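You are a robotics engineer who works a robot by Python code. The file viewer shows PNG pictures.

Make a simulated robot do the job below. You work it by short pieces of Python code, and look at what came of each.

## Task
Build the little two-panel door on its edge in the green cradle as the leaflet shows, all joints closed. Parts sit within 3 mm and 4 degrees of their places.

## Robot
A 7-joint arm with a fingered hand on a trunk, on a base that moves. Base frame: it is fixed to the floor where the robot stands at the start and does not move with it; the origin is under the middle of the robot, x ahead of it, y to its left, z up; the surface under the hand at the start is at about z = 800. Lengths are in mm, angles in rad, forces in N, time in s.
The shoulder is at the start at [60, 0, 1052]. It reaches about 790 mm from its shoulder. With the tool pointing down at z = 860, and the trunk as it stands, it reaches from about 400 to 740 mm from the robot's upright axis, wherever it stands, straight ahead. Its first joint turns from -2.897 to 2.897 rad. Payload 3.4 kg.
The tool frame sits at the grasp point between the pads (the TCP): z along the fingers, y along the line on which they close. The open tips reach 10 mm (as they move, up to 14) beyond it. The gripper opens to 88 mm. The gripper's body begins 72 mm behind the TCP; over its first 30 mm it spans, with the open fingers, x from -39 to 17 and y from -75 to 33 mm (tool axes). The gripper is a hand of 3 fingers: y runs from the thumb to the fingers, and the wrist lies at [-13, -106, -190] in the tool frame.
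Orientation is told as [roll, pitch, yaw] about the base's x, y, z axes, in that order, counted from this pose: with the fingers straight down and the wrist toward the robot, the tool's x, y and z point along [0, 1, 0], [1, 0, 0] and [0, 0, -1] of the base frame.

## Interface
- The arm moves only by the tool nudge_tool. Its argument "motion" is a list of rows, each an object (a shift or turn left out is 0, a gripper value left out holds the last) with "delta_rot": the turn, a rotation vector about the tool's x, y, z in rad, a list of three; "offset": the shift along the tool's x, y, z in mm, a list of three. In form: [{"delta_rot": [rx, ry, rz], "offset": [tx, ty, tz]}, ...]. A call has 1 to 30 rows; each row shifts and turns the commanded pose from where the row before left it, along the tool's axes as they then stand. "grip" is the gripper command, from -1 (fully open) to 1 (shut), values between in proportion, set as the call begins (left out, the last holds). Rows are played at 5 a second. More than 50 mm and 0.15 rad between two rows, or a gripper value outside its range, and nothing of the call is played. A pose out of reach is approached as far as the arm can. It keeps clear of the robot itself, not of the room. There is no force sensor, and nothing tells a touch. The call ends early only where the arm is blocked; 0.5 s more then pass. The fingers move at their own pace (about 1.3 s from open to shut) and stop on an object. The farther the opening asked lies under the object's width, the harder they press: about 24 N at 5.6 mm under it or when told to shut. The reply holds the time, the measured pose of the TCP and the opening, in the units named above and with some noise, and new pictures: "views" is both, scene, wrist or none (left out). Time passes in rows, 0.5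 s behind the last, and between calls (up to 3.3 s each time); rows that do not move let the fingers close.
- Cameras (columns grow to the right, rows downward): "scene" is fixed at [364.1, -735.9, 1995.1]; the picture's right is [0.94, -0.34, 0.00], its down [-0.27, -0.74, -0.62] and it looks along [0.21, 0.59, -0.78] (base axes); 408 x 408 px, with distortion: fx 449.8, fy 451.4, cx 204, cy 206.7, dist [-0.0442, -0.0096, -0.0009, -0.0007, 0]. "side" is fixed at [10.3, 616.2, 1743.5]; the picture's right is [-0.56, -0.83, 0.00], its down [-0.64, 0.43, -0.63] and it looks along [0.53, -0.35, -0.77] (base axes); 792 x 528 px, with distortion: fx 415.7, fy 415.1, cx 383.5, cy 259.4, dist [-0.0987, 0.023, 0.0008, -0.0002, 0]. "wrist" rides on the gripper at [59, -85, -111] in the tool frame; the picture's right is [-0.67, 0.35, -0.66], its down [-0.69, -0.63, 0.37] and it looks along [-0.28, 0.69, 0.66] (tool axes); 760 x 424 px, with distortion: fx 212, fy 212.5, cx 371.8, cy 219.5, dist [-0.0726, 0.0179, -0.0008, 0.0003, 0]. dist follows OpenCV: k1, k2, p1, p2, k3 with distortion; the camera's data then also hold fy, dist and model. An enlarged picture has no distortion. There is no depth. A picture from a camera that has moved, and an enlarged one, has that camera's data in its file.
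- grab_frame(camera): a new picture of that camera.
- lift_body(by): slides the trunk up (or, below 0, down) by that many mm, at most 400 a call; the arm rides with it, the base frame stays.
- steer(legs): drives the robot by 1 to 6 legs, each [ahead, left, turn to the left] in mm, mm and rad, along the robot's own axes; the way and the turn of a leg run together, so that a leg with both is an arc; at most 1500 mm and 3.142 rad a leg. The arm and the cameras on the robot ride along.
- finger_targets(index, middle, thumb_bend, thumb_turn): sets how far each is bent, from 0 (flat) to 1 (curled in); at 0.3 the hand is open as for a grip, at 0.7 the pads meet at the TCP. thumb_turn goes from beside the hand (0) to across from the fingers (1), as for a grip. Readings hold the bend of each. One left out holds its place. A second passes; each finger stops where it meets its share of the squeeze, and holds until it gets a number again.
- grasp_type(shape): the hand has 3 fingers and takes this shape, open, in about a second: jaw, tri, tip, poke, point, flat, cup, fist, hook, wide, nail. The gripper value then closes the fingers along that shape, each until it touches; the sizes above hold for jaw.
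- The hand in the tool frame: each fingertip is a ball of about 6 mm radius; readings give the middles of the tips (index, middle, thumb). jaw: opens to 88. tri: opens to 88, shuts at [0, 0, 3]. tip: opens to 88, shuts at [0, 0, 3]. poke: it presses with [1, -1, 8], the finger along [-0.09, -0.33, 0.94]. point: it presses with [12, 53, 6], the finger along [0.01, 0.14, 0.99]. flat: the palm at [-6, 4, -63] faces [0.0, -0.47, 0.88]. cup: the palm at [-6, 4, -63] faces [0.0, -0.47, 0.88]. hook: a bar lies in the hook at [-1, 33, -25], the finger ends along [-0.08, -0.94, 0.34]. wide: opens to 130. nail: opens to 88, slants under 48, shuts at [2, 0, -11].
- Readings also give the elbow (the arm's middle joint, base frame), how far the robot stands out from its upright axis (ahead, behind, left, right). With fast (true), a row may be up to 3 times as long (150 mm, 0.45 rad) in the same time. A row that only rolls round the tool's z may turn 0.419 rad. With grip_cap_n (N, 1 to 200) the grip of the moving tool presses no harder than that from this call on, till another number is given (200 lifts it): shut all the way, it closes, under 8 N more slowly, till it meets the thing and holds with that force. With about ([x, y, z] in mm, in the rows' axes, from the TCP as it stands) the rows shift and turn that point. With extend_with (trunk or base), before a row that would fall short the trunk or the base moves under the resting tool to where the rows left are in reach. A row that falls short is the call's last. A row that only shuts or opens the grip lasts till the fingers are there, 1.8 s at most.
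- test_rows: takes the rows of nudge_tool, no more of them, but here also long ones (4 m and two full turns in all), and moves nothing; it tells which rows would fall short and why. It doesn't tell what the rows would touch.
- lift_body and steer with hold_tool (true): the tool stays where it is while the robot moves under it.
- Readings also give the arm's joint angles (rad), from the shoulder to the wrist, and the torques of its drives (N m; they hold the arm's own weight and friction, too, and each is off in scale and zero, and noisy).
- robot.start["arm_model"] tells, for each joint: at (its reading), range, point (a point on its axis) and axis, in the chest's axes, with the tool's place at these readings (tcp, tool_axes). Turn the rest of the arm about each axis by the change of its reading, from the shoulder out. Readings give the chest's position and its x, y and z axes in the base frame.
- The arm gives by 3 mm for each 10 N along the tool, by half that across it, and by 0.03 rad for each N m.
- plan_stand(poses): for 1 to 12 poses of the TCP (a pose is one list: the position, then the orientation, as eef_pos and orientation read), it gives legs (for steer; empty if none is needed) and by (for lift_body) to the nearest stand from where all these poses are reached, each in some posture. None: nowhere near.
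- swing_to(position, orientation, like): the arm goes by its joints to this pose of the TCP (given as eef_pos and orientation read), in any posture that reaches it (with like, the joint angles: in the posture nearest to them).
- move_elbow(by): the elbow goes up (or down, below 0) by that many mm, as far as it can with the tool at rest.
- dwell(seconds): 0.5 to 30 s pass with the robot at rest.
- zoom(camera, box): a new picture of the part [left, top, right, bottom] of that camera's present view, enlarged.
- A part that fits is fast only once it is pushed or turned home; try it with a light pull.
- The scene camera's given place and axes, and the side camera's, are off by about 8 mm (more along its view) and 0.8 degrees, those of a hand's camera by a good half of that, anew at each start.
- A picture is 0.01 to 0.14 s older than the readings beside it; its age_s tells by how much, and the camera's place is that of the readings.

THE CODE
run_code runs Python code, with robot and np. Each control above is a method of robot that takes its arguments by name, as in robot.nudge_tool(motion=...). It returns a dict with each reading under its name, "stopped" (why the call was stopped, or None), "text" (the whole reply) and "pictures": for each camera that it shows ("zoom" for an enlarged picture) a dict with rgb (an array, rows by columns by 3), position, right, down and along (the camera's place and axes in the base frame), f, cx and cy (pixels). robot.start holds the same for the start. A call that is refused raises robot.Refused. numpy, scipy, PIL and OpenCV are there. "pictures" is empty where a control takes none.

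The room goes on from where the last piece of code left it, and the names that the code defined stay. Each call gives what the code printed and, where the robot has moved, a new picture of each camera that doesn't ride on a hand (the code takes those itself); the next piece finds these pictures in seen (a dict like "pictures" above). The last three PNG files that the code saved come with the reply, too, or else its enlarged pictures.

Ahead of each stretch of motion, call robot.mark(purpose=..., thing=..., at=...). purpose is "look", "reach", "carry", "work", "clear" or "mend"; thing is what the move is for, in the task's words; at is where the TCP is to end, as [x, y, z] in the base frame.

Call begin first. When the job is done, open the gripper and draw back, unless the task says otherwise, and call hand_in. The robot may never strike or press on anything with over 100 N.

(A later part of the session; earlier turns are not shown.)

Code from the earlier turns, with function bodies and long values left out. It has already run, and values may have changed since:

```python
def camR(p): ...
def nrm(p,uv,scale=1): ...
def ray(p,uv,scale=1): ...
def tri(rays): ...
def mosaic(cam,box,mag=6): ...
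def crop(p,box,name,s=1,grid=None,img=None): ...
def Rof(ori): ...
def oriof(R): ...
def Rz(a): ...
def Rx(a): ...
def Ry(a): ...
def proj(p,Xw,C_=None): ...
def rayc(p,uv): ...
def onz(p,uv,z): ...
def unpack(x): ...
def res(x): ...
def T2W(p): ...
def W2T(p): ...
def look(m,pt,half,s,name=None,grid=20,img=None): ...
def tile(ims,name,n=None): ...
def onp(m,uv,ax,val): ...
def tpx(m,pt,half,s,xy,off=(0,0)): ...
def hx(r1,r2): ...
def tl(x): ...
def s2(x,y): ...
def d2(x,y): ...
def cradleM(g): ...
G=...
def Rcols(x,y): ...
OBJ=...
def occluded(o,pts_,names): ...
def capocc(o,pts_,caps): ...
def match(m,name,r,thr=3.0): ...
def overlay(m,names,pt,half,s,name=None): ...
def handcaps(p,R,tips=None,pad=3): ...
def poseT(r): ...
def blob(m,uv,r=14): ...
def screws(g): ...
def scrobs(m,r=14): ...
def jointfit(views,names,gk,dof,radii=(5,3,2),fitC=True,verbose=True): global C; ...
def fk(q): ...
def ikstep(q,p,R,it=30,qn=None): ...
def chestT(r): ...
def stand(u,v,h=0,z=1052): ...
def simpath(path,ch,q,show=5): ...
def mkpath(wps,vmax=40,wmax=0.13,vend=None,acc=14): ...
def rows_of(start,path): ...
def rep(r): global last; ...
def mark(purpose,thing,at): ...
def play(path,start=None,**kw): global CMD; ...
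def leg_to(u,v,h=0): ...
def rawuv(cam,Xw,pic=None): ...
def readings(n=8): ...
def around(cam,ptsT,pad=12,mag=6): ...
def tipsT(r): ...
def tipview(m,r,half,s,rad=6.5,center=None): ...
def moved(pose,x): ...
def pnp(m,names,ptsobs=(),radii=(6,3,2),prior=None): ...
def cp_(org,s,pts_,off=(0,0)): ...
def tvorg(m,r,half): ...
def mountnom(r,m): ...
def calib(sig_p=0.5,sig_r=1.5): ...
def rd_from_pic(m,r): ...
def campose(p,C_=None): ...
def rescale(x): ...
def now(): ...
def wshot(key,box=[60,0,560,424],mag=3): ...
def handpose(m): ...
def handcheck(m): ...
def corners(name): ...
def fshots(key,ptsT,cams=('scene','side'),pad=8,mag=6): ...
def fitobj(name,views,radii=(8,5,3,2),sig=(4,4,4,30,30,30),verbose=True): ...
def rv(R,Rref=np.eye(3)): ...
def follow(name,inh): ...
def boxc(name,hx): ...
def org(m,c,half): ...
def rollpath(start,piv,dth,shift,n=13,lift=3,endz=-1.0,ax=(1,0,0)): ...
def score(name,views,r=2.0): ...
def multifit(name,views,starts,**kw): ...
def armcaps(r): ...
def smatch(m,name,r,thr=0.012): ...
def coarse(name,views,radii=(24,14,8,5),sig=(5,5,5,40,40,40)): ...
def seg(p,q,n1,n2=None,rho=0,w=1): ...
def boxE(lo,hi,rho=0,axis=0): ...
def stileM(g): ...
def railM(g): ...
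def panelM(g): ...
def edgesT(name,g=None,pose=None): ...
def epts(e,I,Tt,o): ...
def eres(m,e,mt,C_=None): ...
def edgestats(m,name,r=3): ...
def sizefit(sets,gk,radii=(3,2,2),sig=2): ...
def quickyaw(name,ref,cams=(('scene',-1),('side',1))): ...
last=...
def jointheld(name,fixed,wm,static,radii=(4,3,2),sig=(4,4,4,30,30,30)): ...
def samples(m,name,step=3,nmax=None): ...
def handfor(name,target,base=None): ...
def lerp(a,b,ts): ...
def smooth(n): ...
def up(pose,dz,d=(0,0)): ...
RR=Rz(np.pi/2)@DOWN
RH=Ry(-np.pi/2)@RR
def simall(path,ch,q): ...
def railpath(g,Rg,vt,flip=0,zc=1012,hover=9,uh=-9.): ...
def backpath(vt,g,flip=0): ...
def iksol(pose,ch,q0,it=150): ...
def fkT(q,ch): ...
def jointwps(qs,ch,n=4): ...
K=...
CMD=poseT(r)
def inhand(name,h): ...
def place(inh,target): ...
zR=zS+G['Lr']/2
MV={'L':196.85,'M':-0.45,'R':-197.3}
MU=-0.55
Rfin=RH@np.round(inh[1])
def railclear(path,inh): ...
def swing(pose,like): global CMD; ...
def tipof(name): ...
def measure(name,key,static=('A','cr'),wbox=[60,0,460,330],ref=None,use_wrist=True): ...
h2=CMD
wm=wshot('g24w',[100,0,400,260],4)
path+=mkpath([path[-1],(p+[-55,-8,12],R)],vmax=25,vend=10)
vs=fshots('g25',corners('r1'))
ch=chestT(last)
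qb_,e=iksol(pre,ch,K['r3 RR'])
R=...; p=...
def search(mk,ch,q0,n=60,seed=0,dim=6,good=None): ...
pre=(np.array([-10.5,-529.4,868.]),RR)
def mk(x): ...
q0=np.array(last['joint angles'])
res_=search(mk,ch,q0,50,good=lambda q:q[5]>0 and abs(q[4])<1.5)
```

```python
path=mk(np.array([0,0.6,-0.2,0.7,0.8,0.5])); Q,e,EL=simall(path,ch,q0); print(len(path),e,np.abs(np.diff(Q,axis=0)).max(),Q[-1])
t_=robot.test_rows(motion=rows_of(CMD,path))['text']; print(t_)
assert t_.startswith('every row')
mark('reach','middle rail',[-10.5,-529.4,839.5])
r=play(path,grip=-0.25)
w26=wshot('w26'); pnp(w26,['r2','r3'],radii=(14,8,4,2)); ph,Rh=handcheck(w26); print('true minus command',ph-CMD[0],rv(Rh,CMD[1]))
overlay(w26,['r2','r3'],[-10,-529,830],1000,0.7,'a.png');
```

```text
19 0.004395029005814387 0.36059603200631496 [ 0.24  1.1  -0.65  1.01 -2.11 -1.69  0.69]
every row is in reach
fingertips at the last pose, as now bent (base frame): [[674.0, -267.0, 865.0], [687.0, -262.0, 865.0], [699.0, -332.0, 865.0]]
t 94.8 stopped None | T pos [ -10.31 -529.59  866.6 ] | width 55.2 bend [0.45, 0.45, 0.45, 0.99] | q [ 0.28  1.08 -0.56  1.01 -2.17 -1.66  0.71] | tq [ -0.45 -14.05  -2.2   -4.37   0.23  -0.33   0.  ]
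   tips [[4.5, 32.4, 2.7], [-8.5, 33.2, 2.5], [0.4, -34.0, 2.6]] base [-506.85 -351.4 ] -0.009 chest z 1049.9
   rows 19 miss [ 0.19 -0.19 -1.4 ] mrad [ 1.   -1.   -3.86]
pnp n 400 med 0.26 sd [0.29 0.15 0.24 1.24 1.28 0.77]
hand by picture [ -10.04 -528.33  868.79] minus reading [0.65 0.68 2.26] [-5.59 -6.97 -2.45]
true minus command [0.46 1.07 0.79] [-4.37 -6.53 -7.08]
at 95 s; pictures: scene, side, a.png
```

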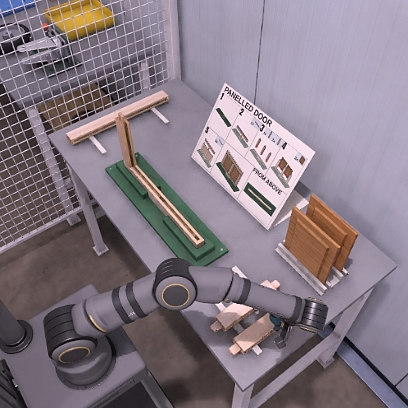

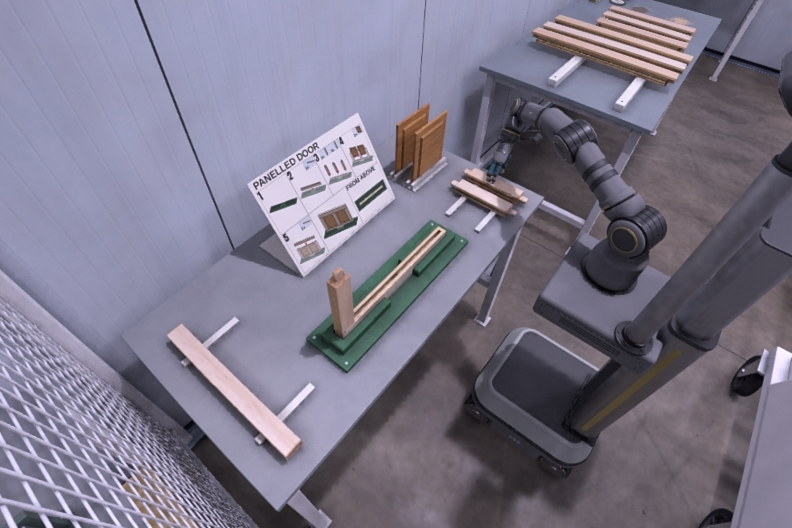

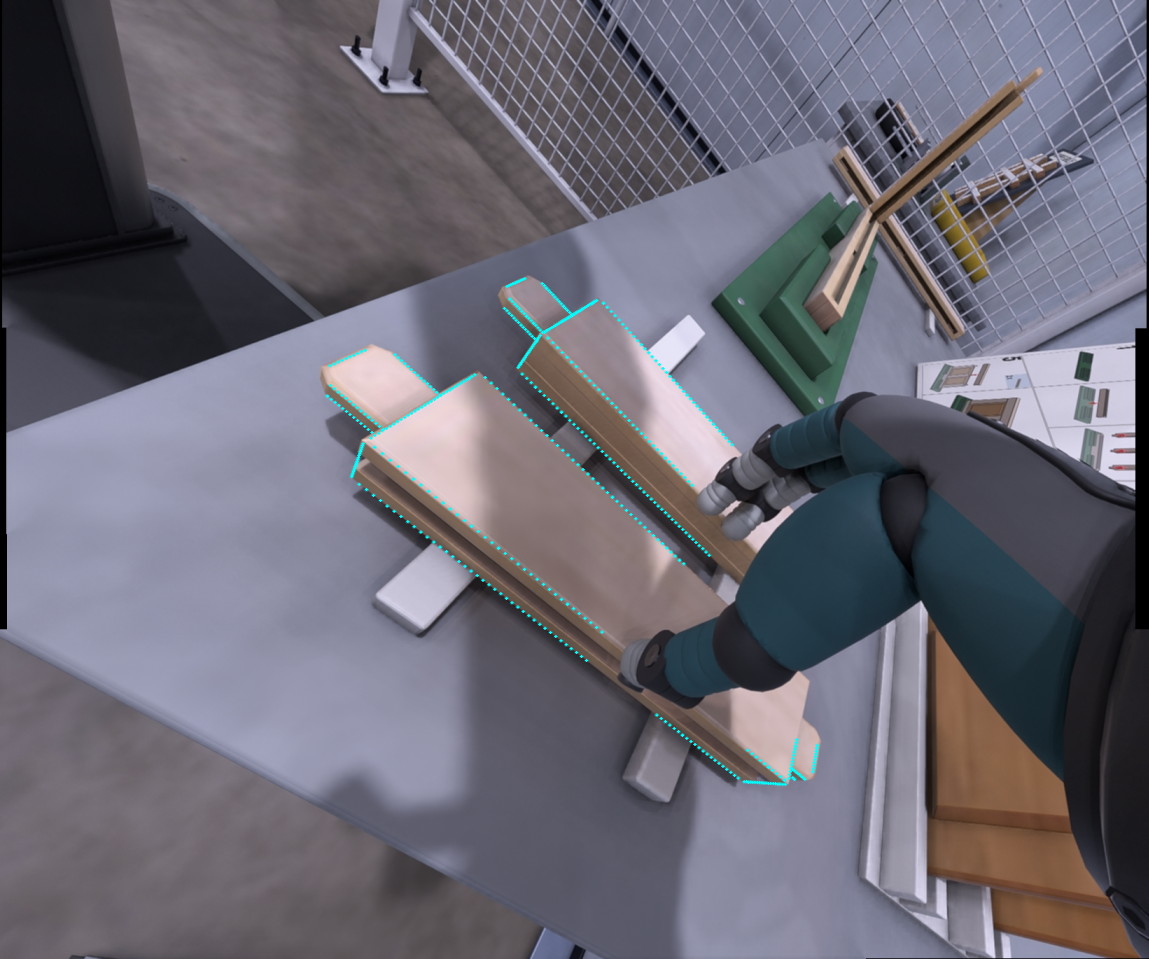

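```python
pnp(w26,['r2','r3','cr','A','r1'],radii=(6,4,2)); ph,Rh=handcheck(w26); d=ph-CMD[0]; print('true minus command',d,rv(Rh,CMD[1]))
g=np.array([-11.8,-529.2,840.0])-d
r=play(mkpath([CMD,(g,RR)],vmax=12))
w27=wshot('w27'); pnp(w27,['r2','r3','cr','A','r1'],radii=(12,6,4,2)); ph,Rh=handcheck(w27)
print(ph+np.array(last['fingertips'])@Rh.T)
```

```text
pnp n 1245 med 0.4 sd [0.16 0.05 0.11 0.21 0.71 0.2 ]
hand by picture [  -9.75 -528.6   868.9 ] minus reading [0.93 0.41 2.37] [-1.82 -3.93 -1.19]
true minus command [0.75 0.8  0.9 ] [-0.62 -3.48 -5.82]
t 95.8 stopped None | T pos [ -11.94 -530.88  838.7 ] | width 55.2 bend [0.45, 0.45, 0.45, 0.99] | q [ 0.29  1.13 -0.55  1.02 -2.16 -1.62  0.68] | tq [  0.02 -13.93  -2.16  -4.45   0.26  -0.34   0.02]
   tips [[4.5, 32.4, 2.7], [-8.5, 33.2, 2.5], [0.4, -34.0, 2.6]] base [-506.76 -351.43] -0.009 chest z 1049.9
   rows 3 miss [ 0.6  -0.88 -0.4 ] mrad [ 1.   -1.   -1.86]
pnp n 1170 med 0.28 sd [0.1  0.05 0.08 0.17 0.53 0.15]
hand by picture [ -10.73 -529.36  840.34] minus reading [1.45 1.14 1.85] [ 0.61 -2.81  0.2 ]
[[ -15.08 -496.94  837.65]
 [  -2.08 -496.2   837.87]
 [ -11.28 -563.36  837.72]]
at 96 s; pictures: scene, side, 552_zoom.png, 553_zoom.png, 554_zoom.png
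```

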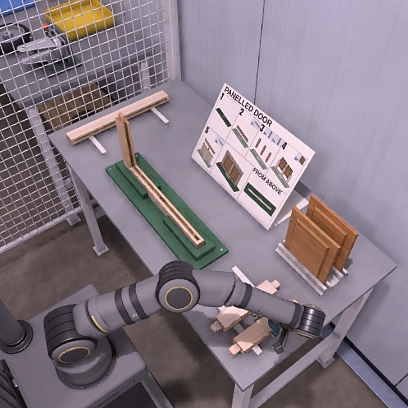

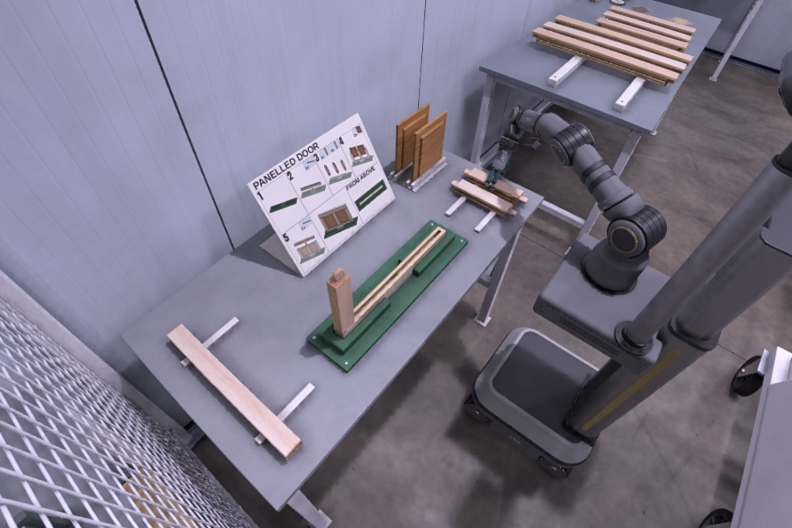

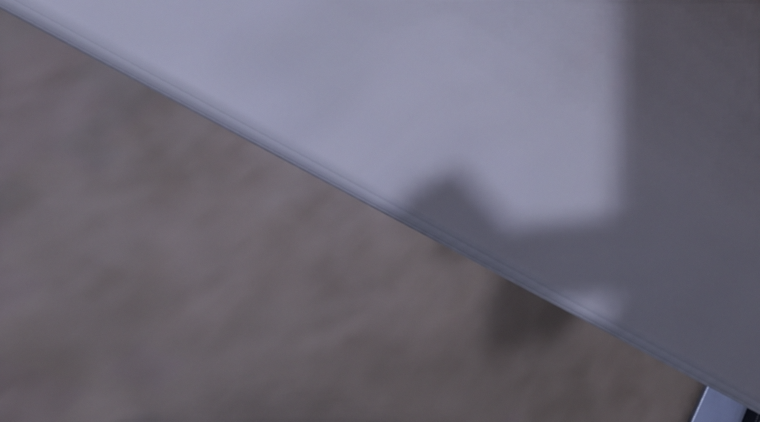

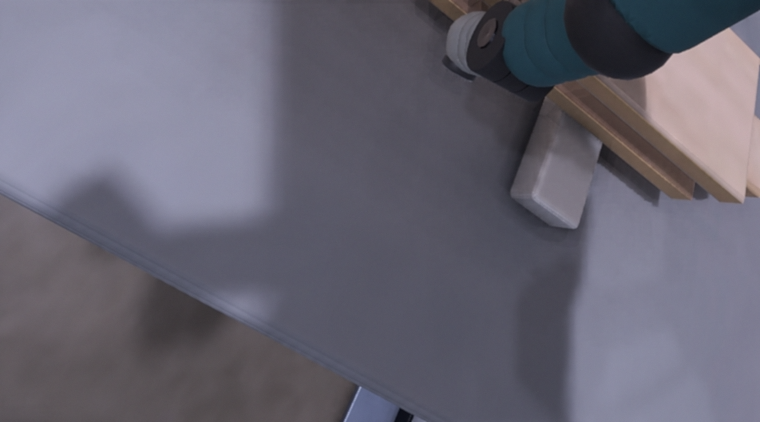

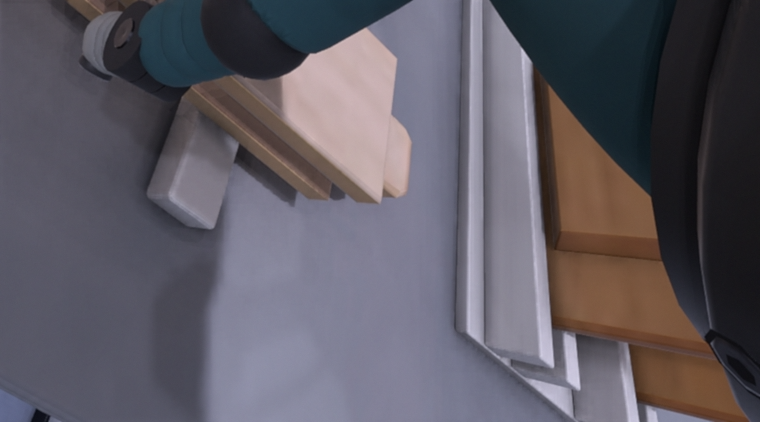

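```python
r=play([CMD],grip=1,grip_cap_n=20)
R3_0=OBJ['r3']
w28=wshot('w28'); pnp(w28,['r2','r3','cr','A','r1'],radii=(10,6,3,2))
vs=fshots('g28',corners('r3')); jointheld('r3',vs,w28,['r2','cr','A']); print(OBJ['r3'][0]-R3_0[0],rv(OBJ['r3'][1],R3_0[1])); ph,Rh=handpose(w28)
print(ph+np.array(last['fingertips'])@Rh.T)
inh=inhand('r3',(ph,Rh)); Rfin3=RH@np.round(inh[1]); print(inh[0],Rfin3)
hv=place(inh,(np.array([MU,MV['M'],zR+G['tl']+12]),Ry(-0.05)@Rfin3)); hv=(hv[0]+[-1.5,0,0],hv[1]); print(hv)
def mkc(x,hv):
    g=CMD[0]; dv=hv[0][1]-g[1]
    a=(g+[0,4,40],Ry(-0.05)@RR)
    b=(np.array([-15,g[1]+0.3*dv,955.]),Rz(0.1+0.08*x[0])@Ry(-np.radians(22+8*x[1]))@RR)
    c=(np.array([-20+15*x[2],g[1]+0.72*dv,1010+15*x[3]]),Rz(0.1+0.12*x[4])@Ry(-np.radians(66+10*x[5]))@RR)
    return mkpath([CMD,a,b,c,up(hv,14,(0,-6)),hv],vmax=42,wmax=0.12,acc=12)
q0=np.array(last['joint angles']); ch=chestT(last)
res_=search(lambda x:mkc(x,hv),ch,q0,14,good=lambda q:abs(q[4])<1.5)
for c,x,st,Q in res_[:4]: print(round(c,2),x,round(st,2),Q[-1])
path=mkc(res_[0][1],hv); print(len(path),res_[0][3][::3])
for c in railclear(path,inh)[::2]: print(c[c[:,2].argmin()].round(),end=' ')
print(robot.test_rows(motion=rows_of(CMD,path))['text'])
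tile([tipview(w28,now(),200,2),tipview(vs[1],now(),80,5)],'a.png')
```

```text
t 97.1 stopped None | T pos [ -10.92 -530.24  838.4 ] | width 38.4 bend [0.53, 0.53, 0.55, 1.0] | q [ 0.29  1.13 -0.55  1.02 -2.16 -1.62  0.68] | tq [  0.05 -14.49  -2.11  -4.92   0.28  -0.51   0.05]
   tips [[5.4, 25.4, 3.1], [-8.7, 25.3, 2.5], [-0.2, -26.8, 2.2]] base [-506.76 -351.43] -0.009 chest z 1049.9
   rows 1 miss [ 1.63 -0.25 -0.7 ] mrad [ 1.   -1.   -1.86]
pnp n 1116 med 0.35 sd [0.16 0.09 0.1  0.19 0.71 0.22]
r3 n [181, 278] 199 [168, 394, 292] med [np.float64(0.24), np.float64(0.25), np.float64(0.25)] sd [0.06 0.06 0.08 4.35 0.89 0.67]
   pos [ -10.37 -530.29  827.76]
hand by picture [ -10.79 -529.29  839.38] minus reading [2.77 1.72 0.78] [-1.2  -4.48 -1.78]
[ 0.15 -0.92 -0.05] [ 2.92  0.14 -9.87]
[[ -16.07 -503.87  836.27]
 [  -1.97 -504.03  836.91]
 [ -10.71 -556.09  837.17]]
[-0.39 -0.99 11.62] [[-1.  0. -0.]
 [ 0.  1.  0.]
 [ 0.  0. -1.]]
(array([-13.64,   0.46, 993.22]), array([[ 0.05, -0.01,  1.  ],
       [-0.01,  1.  ,  0.01],
       [-1.  , -0.01,  0.05]]))
0.5 [-0.6   0.88 -0.27 -0.79  0.26  0.85] 0.28 [-0.9   0.55 -0.12  2.1   0.16 -1.11 -1.62]
0.51 [-0.12  0.91 -0.   -0.15  0.24  0.99] 0.29 [-0.89  0.55 -0.11  2.1   0.16 -1.11 -1.63]
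0.53 [ 0.27 -0.46 -0.92 -0.97  0.63  0.83] 0.31 [-0.93  0.56 -0.15  2.1   0.16 -1.11 -1.61]
0.55 [ 0.9  -0.08  0.52 -0.01  0.06  0.57] 0.33 [-0.94  0.56 -0.16  2.1   0.16 -1.11 -1.6 ]
20 [[ 0.29  1.13 -0.55  1.02 -2.16 -1.62  0.68]
 [ 0.2   0.91 -0.61  1.24 -2.13 -1.6   0.58]
 [-0.1   0.48 -0.63  1.78 -2.04 -1.29  0.39]
 [-0.31  0.17 -0.55  2.16 -1.78 -0.94  0.07]
 [-0.45  0.07 -0.39  2.39 -1.15 -0.8  -0.58]
 [-0.67  0.23 -0.21  2.38 -0.36 -0.93 -1.25]
 [-0.87  0.48 -0.12  2.14  0.12 -1.06 -1.6 ]]
[-106. -508.  823.] [-103. -495.  859.] [ -96. -427.  879.] [-115. -364.  886.] [ -98. -321.  882.] [ -78. -259.  879.] [ -55. -193.  878.] [-32. -93. 881.] [ -8. -22. 885.] [  4. -14. 881.] every row is in reach
fingertips at the last pose, as now bent (base frame): [[529.0, 233.0, 988.0], [529.0, 233.0, 1002.0], [544.0, 183.0, 993.0]]
at 97 s; pictures: scene, side, a.png
```

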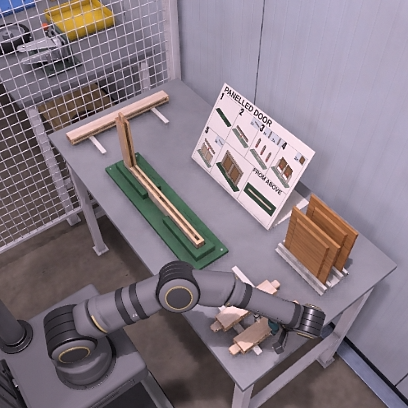

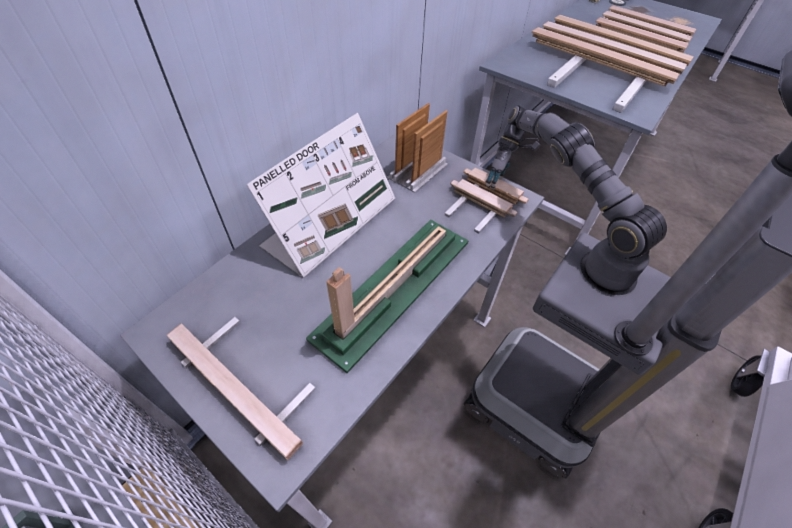

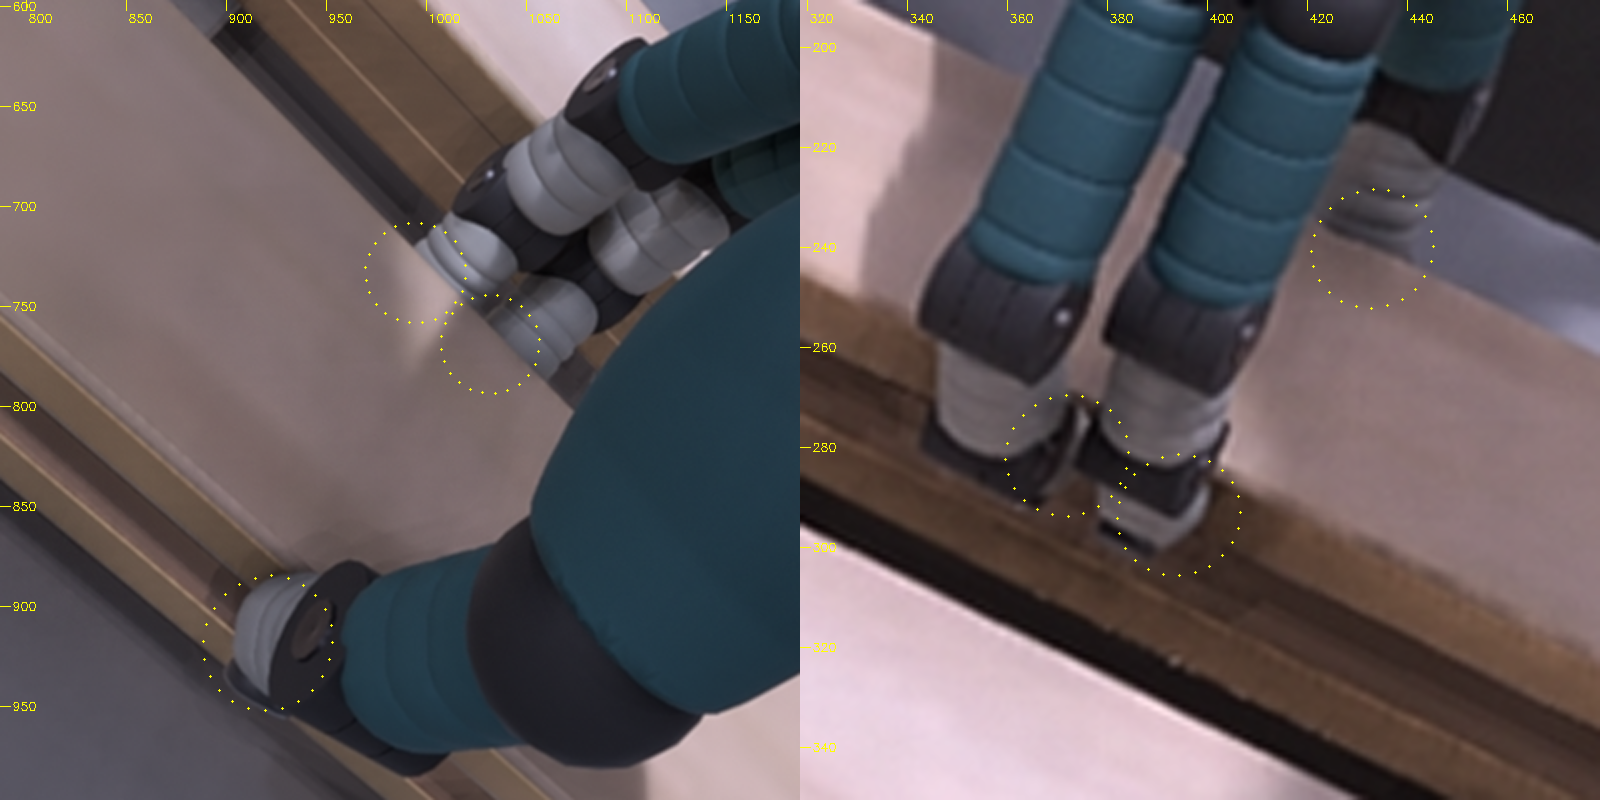

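```python
mark('carry','middle rail',hv[0]-[0,0,38])
r=play(path)
follow('r3',inh); OBJ['r3']=(OBJ['r3'][0],Ry(0.05)@OBJ['r3'][1])
vs,wm=measure('r3','g29',ref=Rfin3); print('tips',tipof('r3'))
tile([overlay(vs[0],['r3','A'],OBJ['r3'][0],250,1.6),overlay(vs[1],['r3','A'],OBJ['r3'][0],250,1.6),overlay(wm,['r3','A'],tipof('r3')[0],400,1)],'a.png',2)
```

```text
t 101.6 stopped None | T pos [-13.08   0.92 994.5 ] | width 35.1 bend [0.53, 0.53, 0.55, 1.0] | q [-0.8   0.55 -0.02  2.1   0.13 -1.12 -1.66] | tq [ -0.05 -10.91  -0.21  -4.88  -0.11  -1.14   0.02]
   tips [[5.7, 24.2, 2.5], [-10.0, 24.9, 4.1], [0.4, -26.8, 2.8]] base [-506.88 -351.5 ] -0.009 chest z 1052.1
   rows 20 miss [0.56 0.45 1.28] mrad [-3.92 -0.68  2.72]
coarse [123, 123] 0.52 [  0.23  -0.43 997.62]
r3 n [256, 229] med [np.float64(0.41), np.float64(0.37)] sd [0.05 0.08 0.11 0.99 0.68 3.8 ] pos [ -0.06  -0.4  996.13]
pnp n 417 med 0.46 sd [0.13 0.07 0.17 0.45 0.79 0.65]
r3 n [256, 227] 168 [138, 116] med [np.float64(0.41), np.float64(0.38), np.float64(0.36)] sd [0.05 0.08 0.09 0.76 0.65 3.39]
   pos [ -0.03  -0.47 995.98]
hand by picture [-12.37   0.83 995.44] minus reading [0.64 0.17 1.84] [0.86 1.72 0.7 ]
   rot [-9.42  2.85 16.02]
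tips (array([ -0.37,  -1.61, 875.18]), array([   0.3 ,    0.67, 1116.77]))
at 102 s; pictures: scene, side, a.png
```

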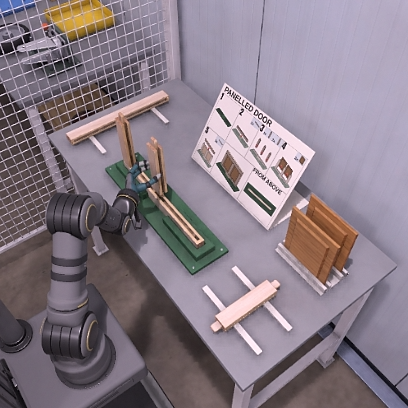

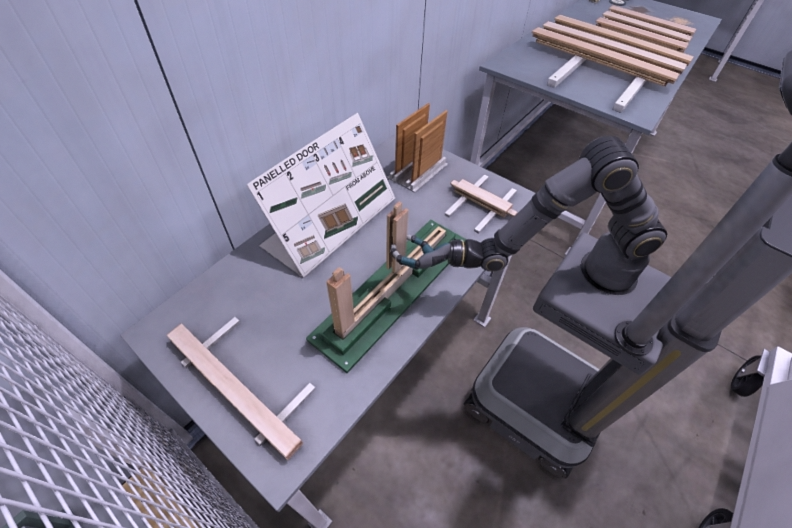

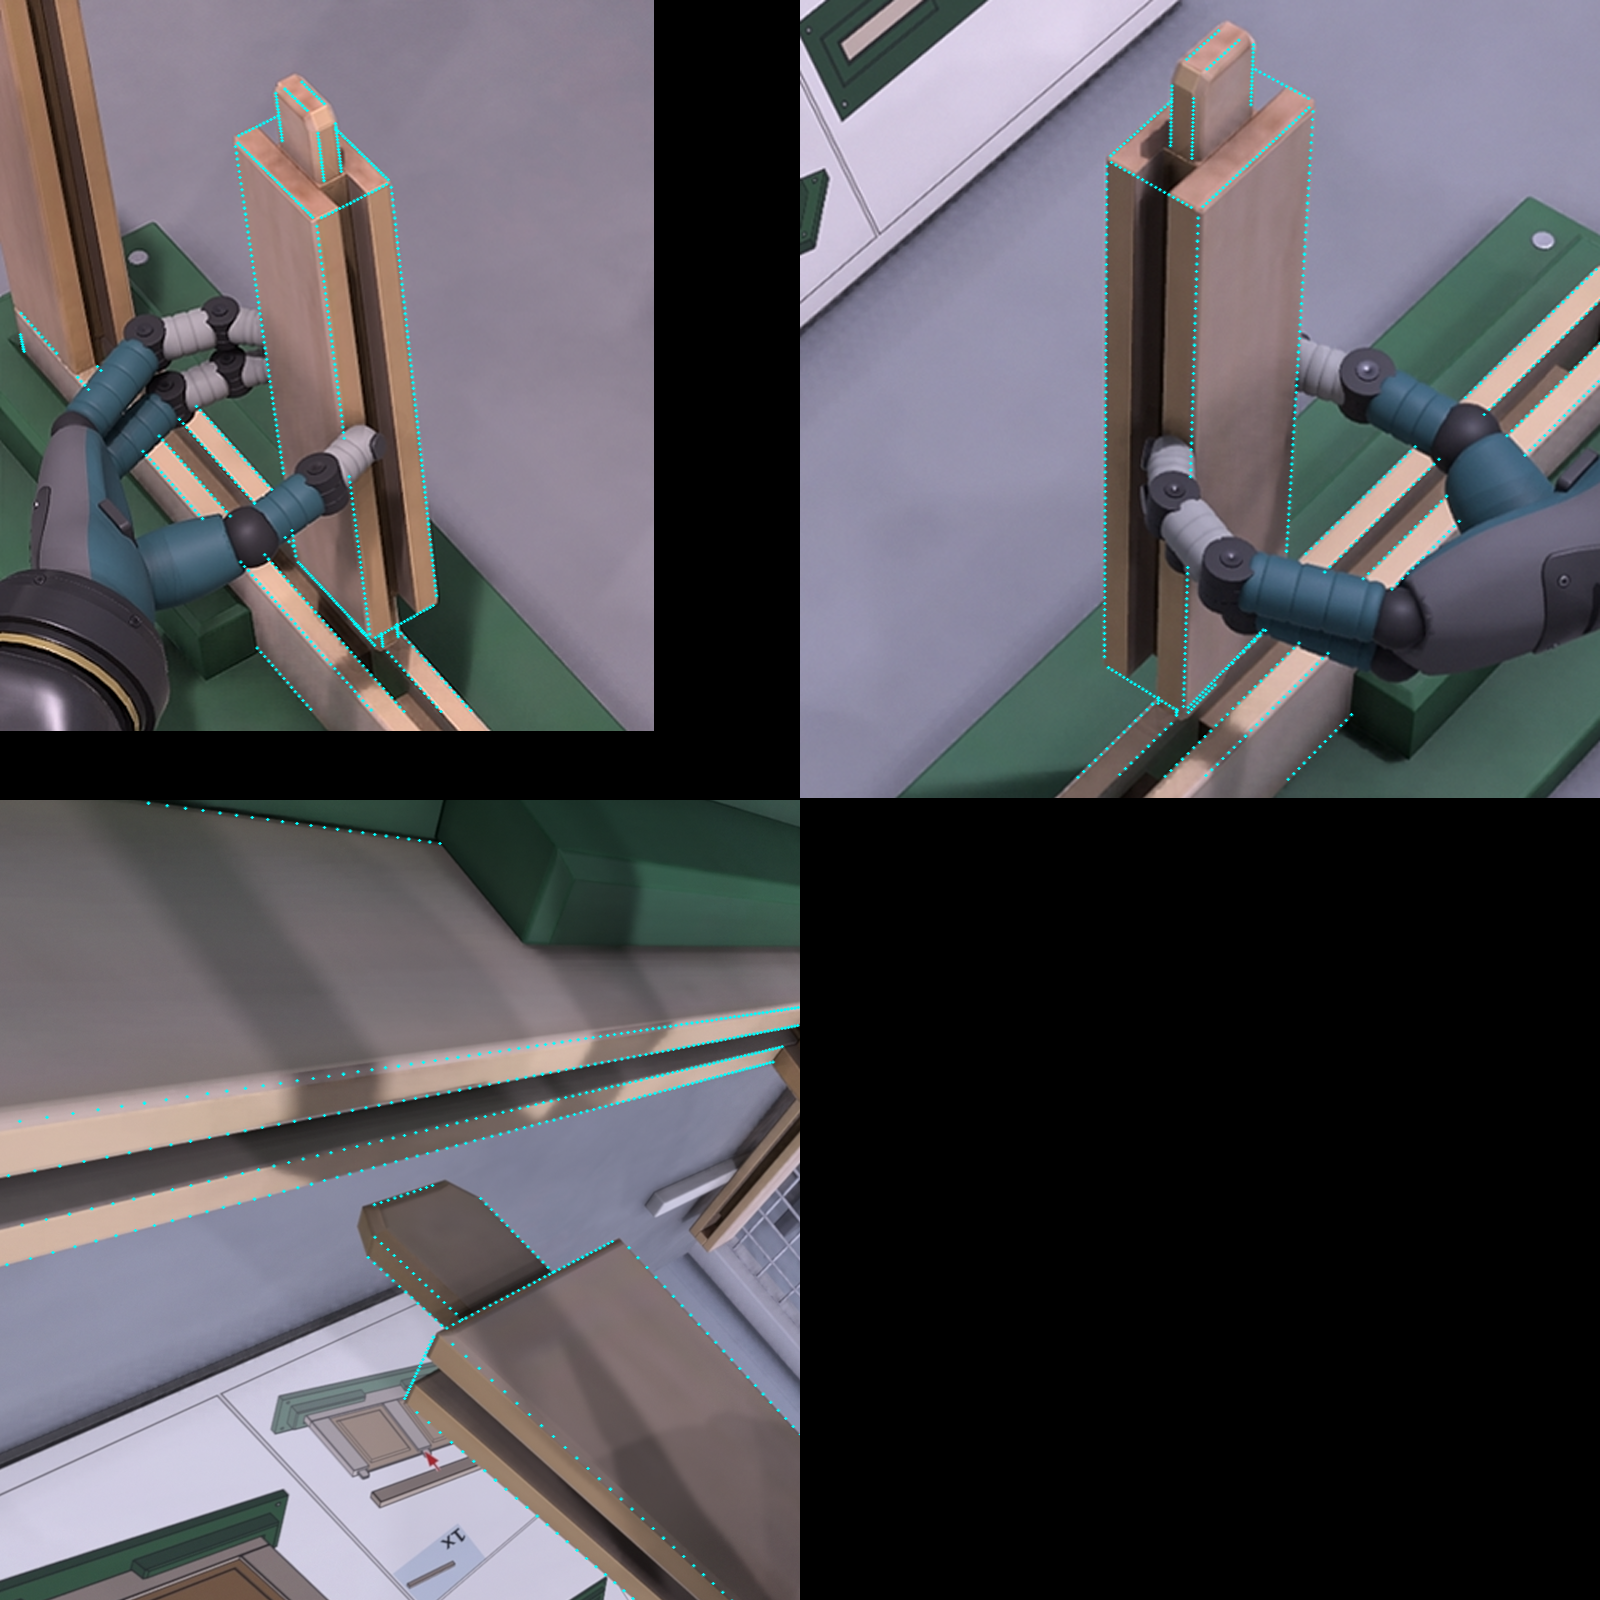

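```python
tg=(np.array([MU,MV['M'],zR+G['tl']+3]),Rfin3)
h1=handfor('r3',tg)
path=lerp(CMD,h1,[0.3,0.7,1])+[up(h1,-d) for d in (2,4.5,7.5,11,15,18,20)]
r=play(path)
OBJ['r3']=up(tg,-20)
vs,wm=measure('r3','g30',ref=Rfin3,use_wrist=False); print('tips',tipof('r3'),'gap',OBJ['r3'][0][2]-zR)
tile([overlay(v,['r3','A'],tipof('r3')[0]+[0,0,20],100,4) for v in vs],'a.png',2)
```

```text
t 103.9 stopped None | T pos [-13.82   2.29 965.6 ] | width 35.0 bend [0.53, 0.53, 0.55, 1.0] | q [-0.81  0.66 -0.02  2.06  0.16 -1.21 -1.65] | tq [ 0.09 -5.47  0.07 -0.97  0.14  1.21  0.26]
   tips [[2.9, 24.1, 2.6], [-9.2, 24.0, 4.6], [-0.9, -26.6, 3.6]] base [-506.88 -351.5 ] -0.009 chest z 1052.5
   rows 10 miss [0.32 1.56 3.15] mrad [ 1.62 -3.83  2.72]
coarse [113, 111] 0.56 [ -1.08  -0.55 972.05]
r3 n [237, 228] med [np.float64(0.34), np.float64(0.35)] sd [0.05 0.08 0.11 0.96 0.65 3.65] pos [ -1.32  -0.49 970.5 ]
   rot [37.96 -2.84  0.52]
tips (array([ -0.97,   4.1 , 849.79]), array([  -1.66,   -5.07, 1091.21])) gap 14.440203581877768
at 104 s; pictures: scene, side, a.png
```

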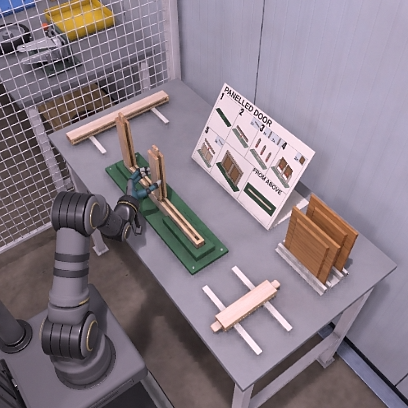

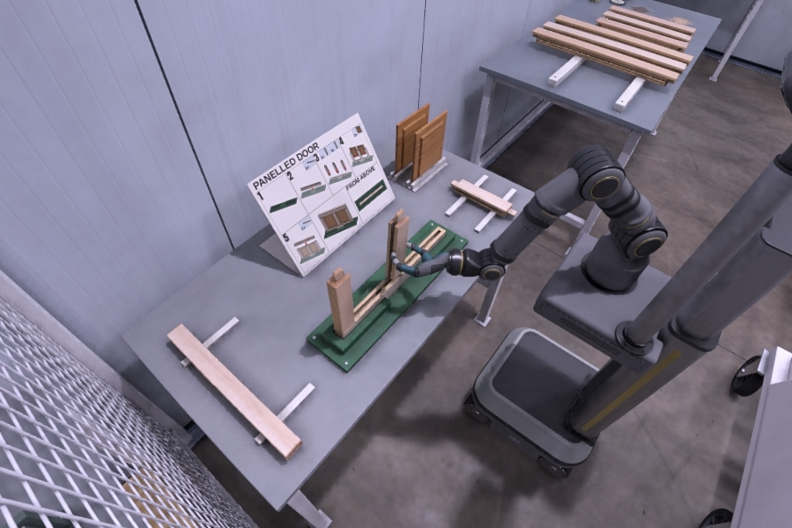

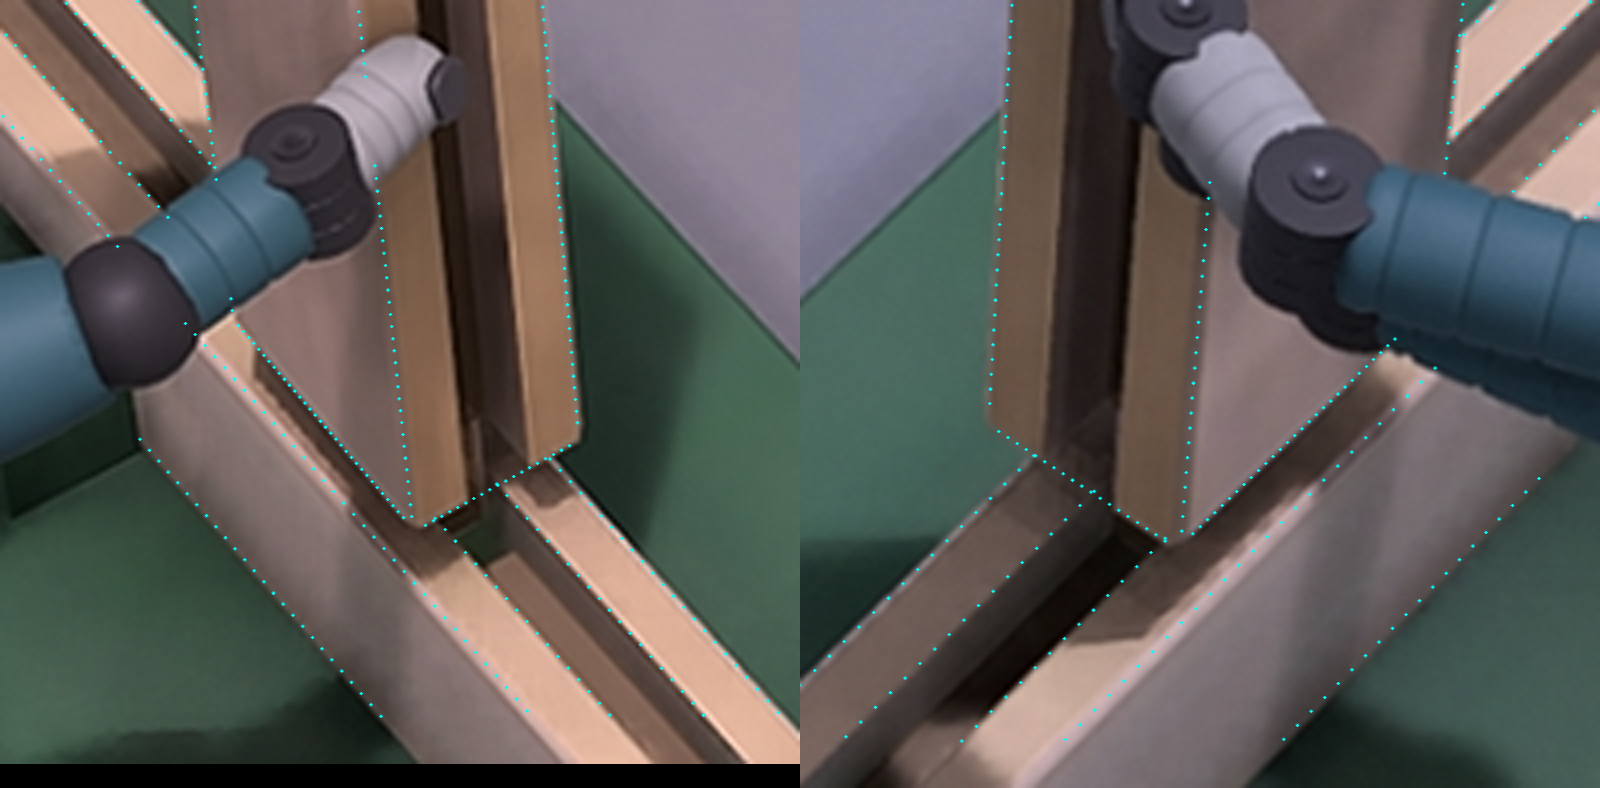

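```python
mark('mend','middle rail',CMD[0]+[0,0,9])
h1=(CMD[0]+[0.5,-0.3,9],Rx(-0.022)@CMD[1])
path=[up(CMD,3.5),up(CMD,7)]; path+=lerp(path[-1],h1,[0.4,0.8,1])+[h1]*3
r=play(path)
OBJ['r3']=(np.array([MU,MV['M'],974.]),Rx(0.005)@Rfin3)
vs,wm=measure('r3','g31',ref=Rfin3); print('tips',tipof('r3'),'gap',OBJ['r3'][0][2]-zR,[m['age_s'] for m in vs+[wm]])
tile([overlay(v,['r3','A'],tipof('r3')[0]+[0,0,20],100,4) for v in vs],'a.png',2)
```

```text
t 105.6 stopped None | T pos [-12.83   1.05 971.4 ] | width 34.0 bend [0.53, 0.53, 0.55, 1.0] | q [-0.81  0.63 -0.02  2.07  0.16 -1.17 -1.67] | tq [  0.02 -11.72  -0.37  -4.52  -0.07  -1.03   0.01]
   tips [[5.1, 24.2, 1.5], [-9.2, 24.0, 4.6], [0.7, -27.2, 3.0]] base [-506.76 -351.43] -0.009 chest z 1052.5
   rows 8 miss [ 0.81  0.63 -0.05] mrad [ 2.64 -0.62  2.75]
coarse [113, 118] 0.57 [  0.56  -0.22 974.77]
r3 n [241, 222] med [np.float64(0.36), np.float64(0.34)] sd [0.05 0.08 0.11 0.99 0.63 3.67] pos [  0.34  -0.29 973.41]
pnp n 475 med 0.47 sd [0.14 0.08 0.14 0.35 0.86 0.64]
r3 n [245, 221] 155 [142, 161] med [np.float64(0.36), np.float64(0.4), np.float64(0.44)] sd [0.06 0.09 0.09 0.96 0.66 3.5 ]
   pos [  0.36  -0.45 973.41]
hand by picture [-12.05   1.2  972.63] minus reading [1.32 0.56 1.4 ] [-0.21 -0.01  1.64]
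   rot [5.63 7.04 2.25]
tips (array([ -0.49,   0.23, 852.62]), array([   1.21,   -1.13, 1094.2 ])) gap 17.350585215606657 [0.064, 0.056, 0.035]
at 106 s; pictures: scene, side, a.png
```

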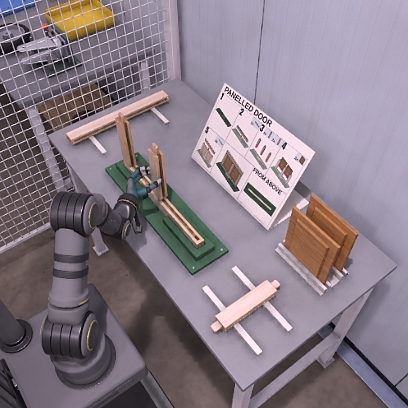

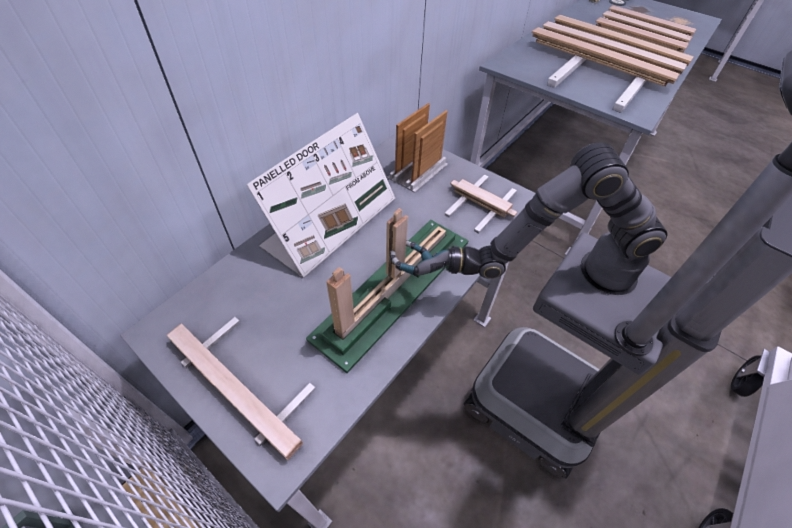

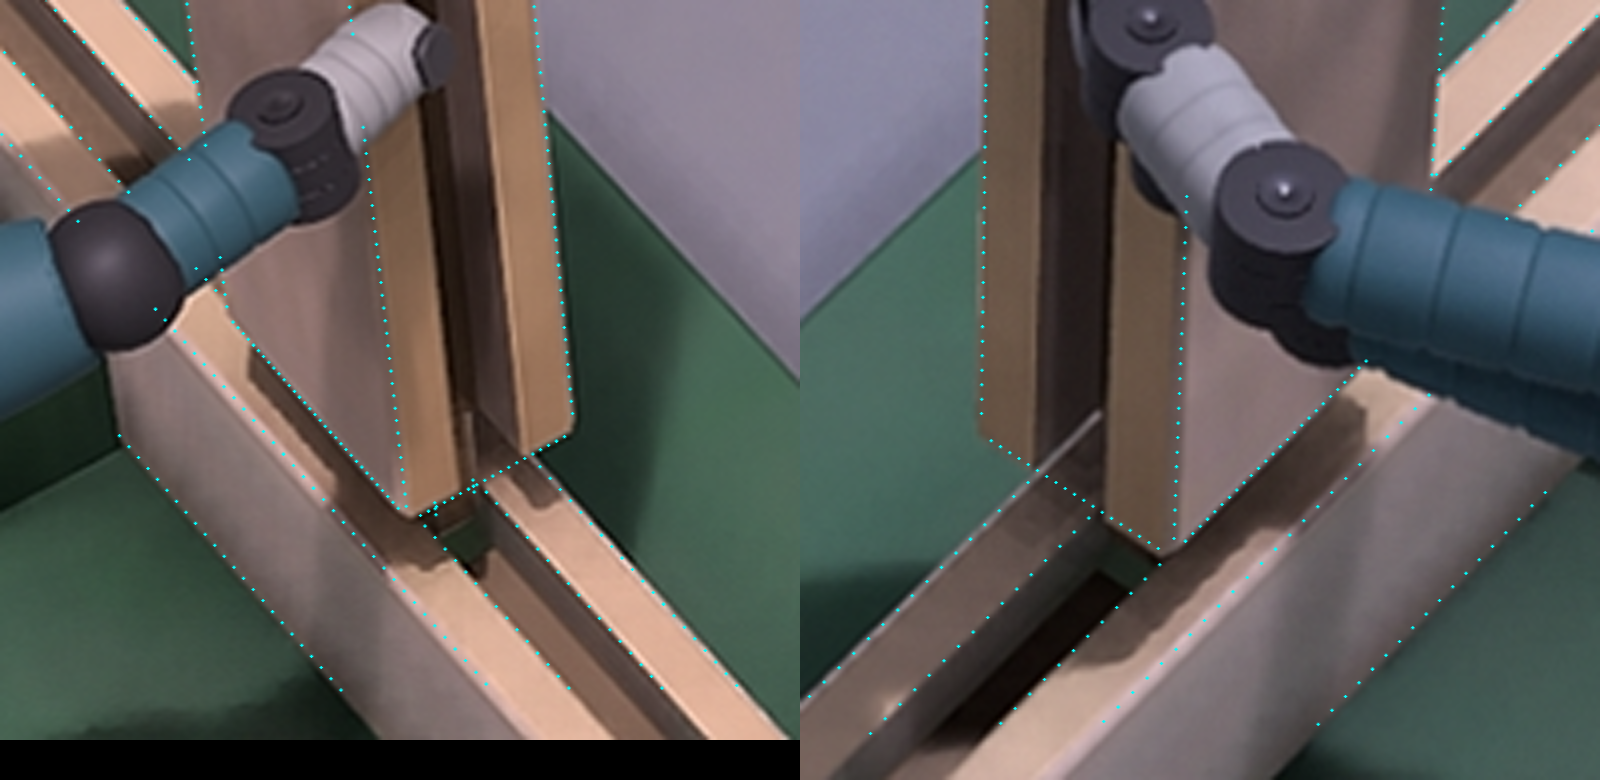

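```python
mark('carry','middle rail',CMD[0]-[0,0,17])
h1=(CMD[0]+[-0.7,-0.1,0],Rx(-0.004)@Ry(-0.005)@CMD[1])
r=play([up(h1,-d) for d in (1.5,3.5,6,9,11)])
OBJ['r3']=up(OBJ['r3'],-11)
vs,wm=measure('r3','g32',ref=Rfin3,use_wrist=False); gap=OBJ['r3'][0][2]-zR; print('tips',tipof('r3'),'gap',gap)
if gap<8.5:
    mark('work','middle rail',CMD[0]-[0,0,gap])
    h1=CMD; r=play([up(h1,-d) for d in (3,gap,gap+2.5,gap+4.5,gap+5.5,gap+2)])
    OBJ['r3']=(np.array([MU,MV['M'],zR]),Rfin3)
    vs,wm=measure('r3','g33',ref=Rfin3); print('tips',tipof('r3'),'gap',OBJ['r3'][0][2]-zR)
    tile([look(vs[0],[0,0,865],60,6.6),look(wm,[0,0,865],130,3)],'a.png',2)
```

```text
t 107.0 stopped None | T pos [-12.82   0.74 960.1 ] | width 34.0 bend [0.53, 0.53, 0.55, 1.0] | q [-0.81  0.67 -0.02  2.06  0.16 -1.2  -1.68] | tq [ -0.03 -11.3   -0.53  -4.42  -0.04  -1.07  -0.01]
   tips [[5.1, 24.2, 1.5], [-9.2, 24.0, 4.6], [0.3, -27.1, 2.8]] base [-506.85 -351.4 ] -0.009 chest z 1052.5
   rows 5 miss [ 1.52  0.41 -0.35] mrad [-2.42 -2.54  2.9 ]
coarse [107, 116] 0.63 [ -0.28  -0.07 964.36]
r3 n [229, 224] med [np.float64(0.34), np.float64(0.34)] sd [0.05 0.07 0.11 0.89 0.61 3.73] pos [ -0.44  -0.11 962.91]
   rot [-1.27  1.94 -2.86]
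tips (array([ -0.68,  -0.26, 842.11]), array([  -0.21,    0.05, 1083.71])) gap 6.848281049635375
t 108.5 stopped None | T pos [-14.78   1.85 953.6 ] | width 34.0 bend [0.53, 0.53, 0.55, 1.0] | q [-0.81  0.7  -0.02  2.06  0.16 -1.23 -1.67] | tq [ 0.48 -9.67 -0.82 -2.02  0.23  0.04  0.01]
   tips [[5.1, 24.2, 1.5], [-9.2, 24.0, 4.6], [-1.0, -26.5, 3.0]] base [-506.76 -351.43] -0.009 chest z 1052.5
   rows 6 miss [-0.45  1.52  2.  ] mrad [ 3.56 -5.59  4.95]
coarse [106, 104] 0.52 [ -1.36  -0.49 957.88]
r3 n [235, 218] med [np.float64(0.4), np.float64(0.35)] sd [0.06 0.09 0.12 1.13 0.67 4.06] pos [ -1.54  -0.51 956.11]
pnp n 278 med 1.27 sd [0.31 0.11 0.31 0.61 1.89 1.26]
r3 n [234, 217] 85 [92, 66] med [np.float64(0.37), np.float64(0.43), np.float64(0.7)] sd [0.06 0.09 0.12 1.17 0.69 3.86]
   pos [ -1.54  -0.57 956.09]
hand by picture [-14.75   0.82 951.1 ] minus reading [ 2.    0.82 -0.13] [-6.74 -1.1   1.14]
   rot [-1.76 -9.16  3.48]
tips (array([ -0.43,  -0.78, 835.29]), array([  -2.64,   -0.36, 1076.88])) gap 0.02906059115196058
at 109 s; pictures: scene, side, a.png
```

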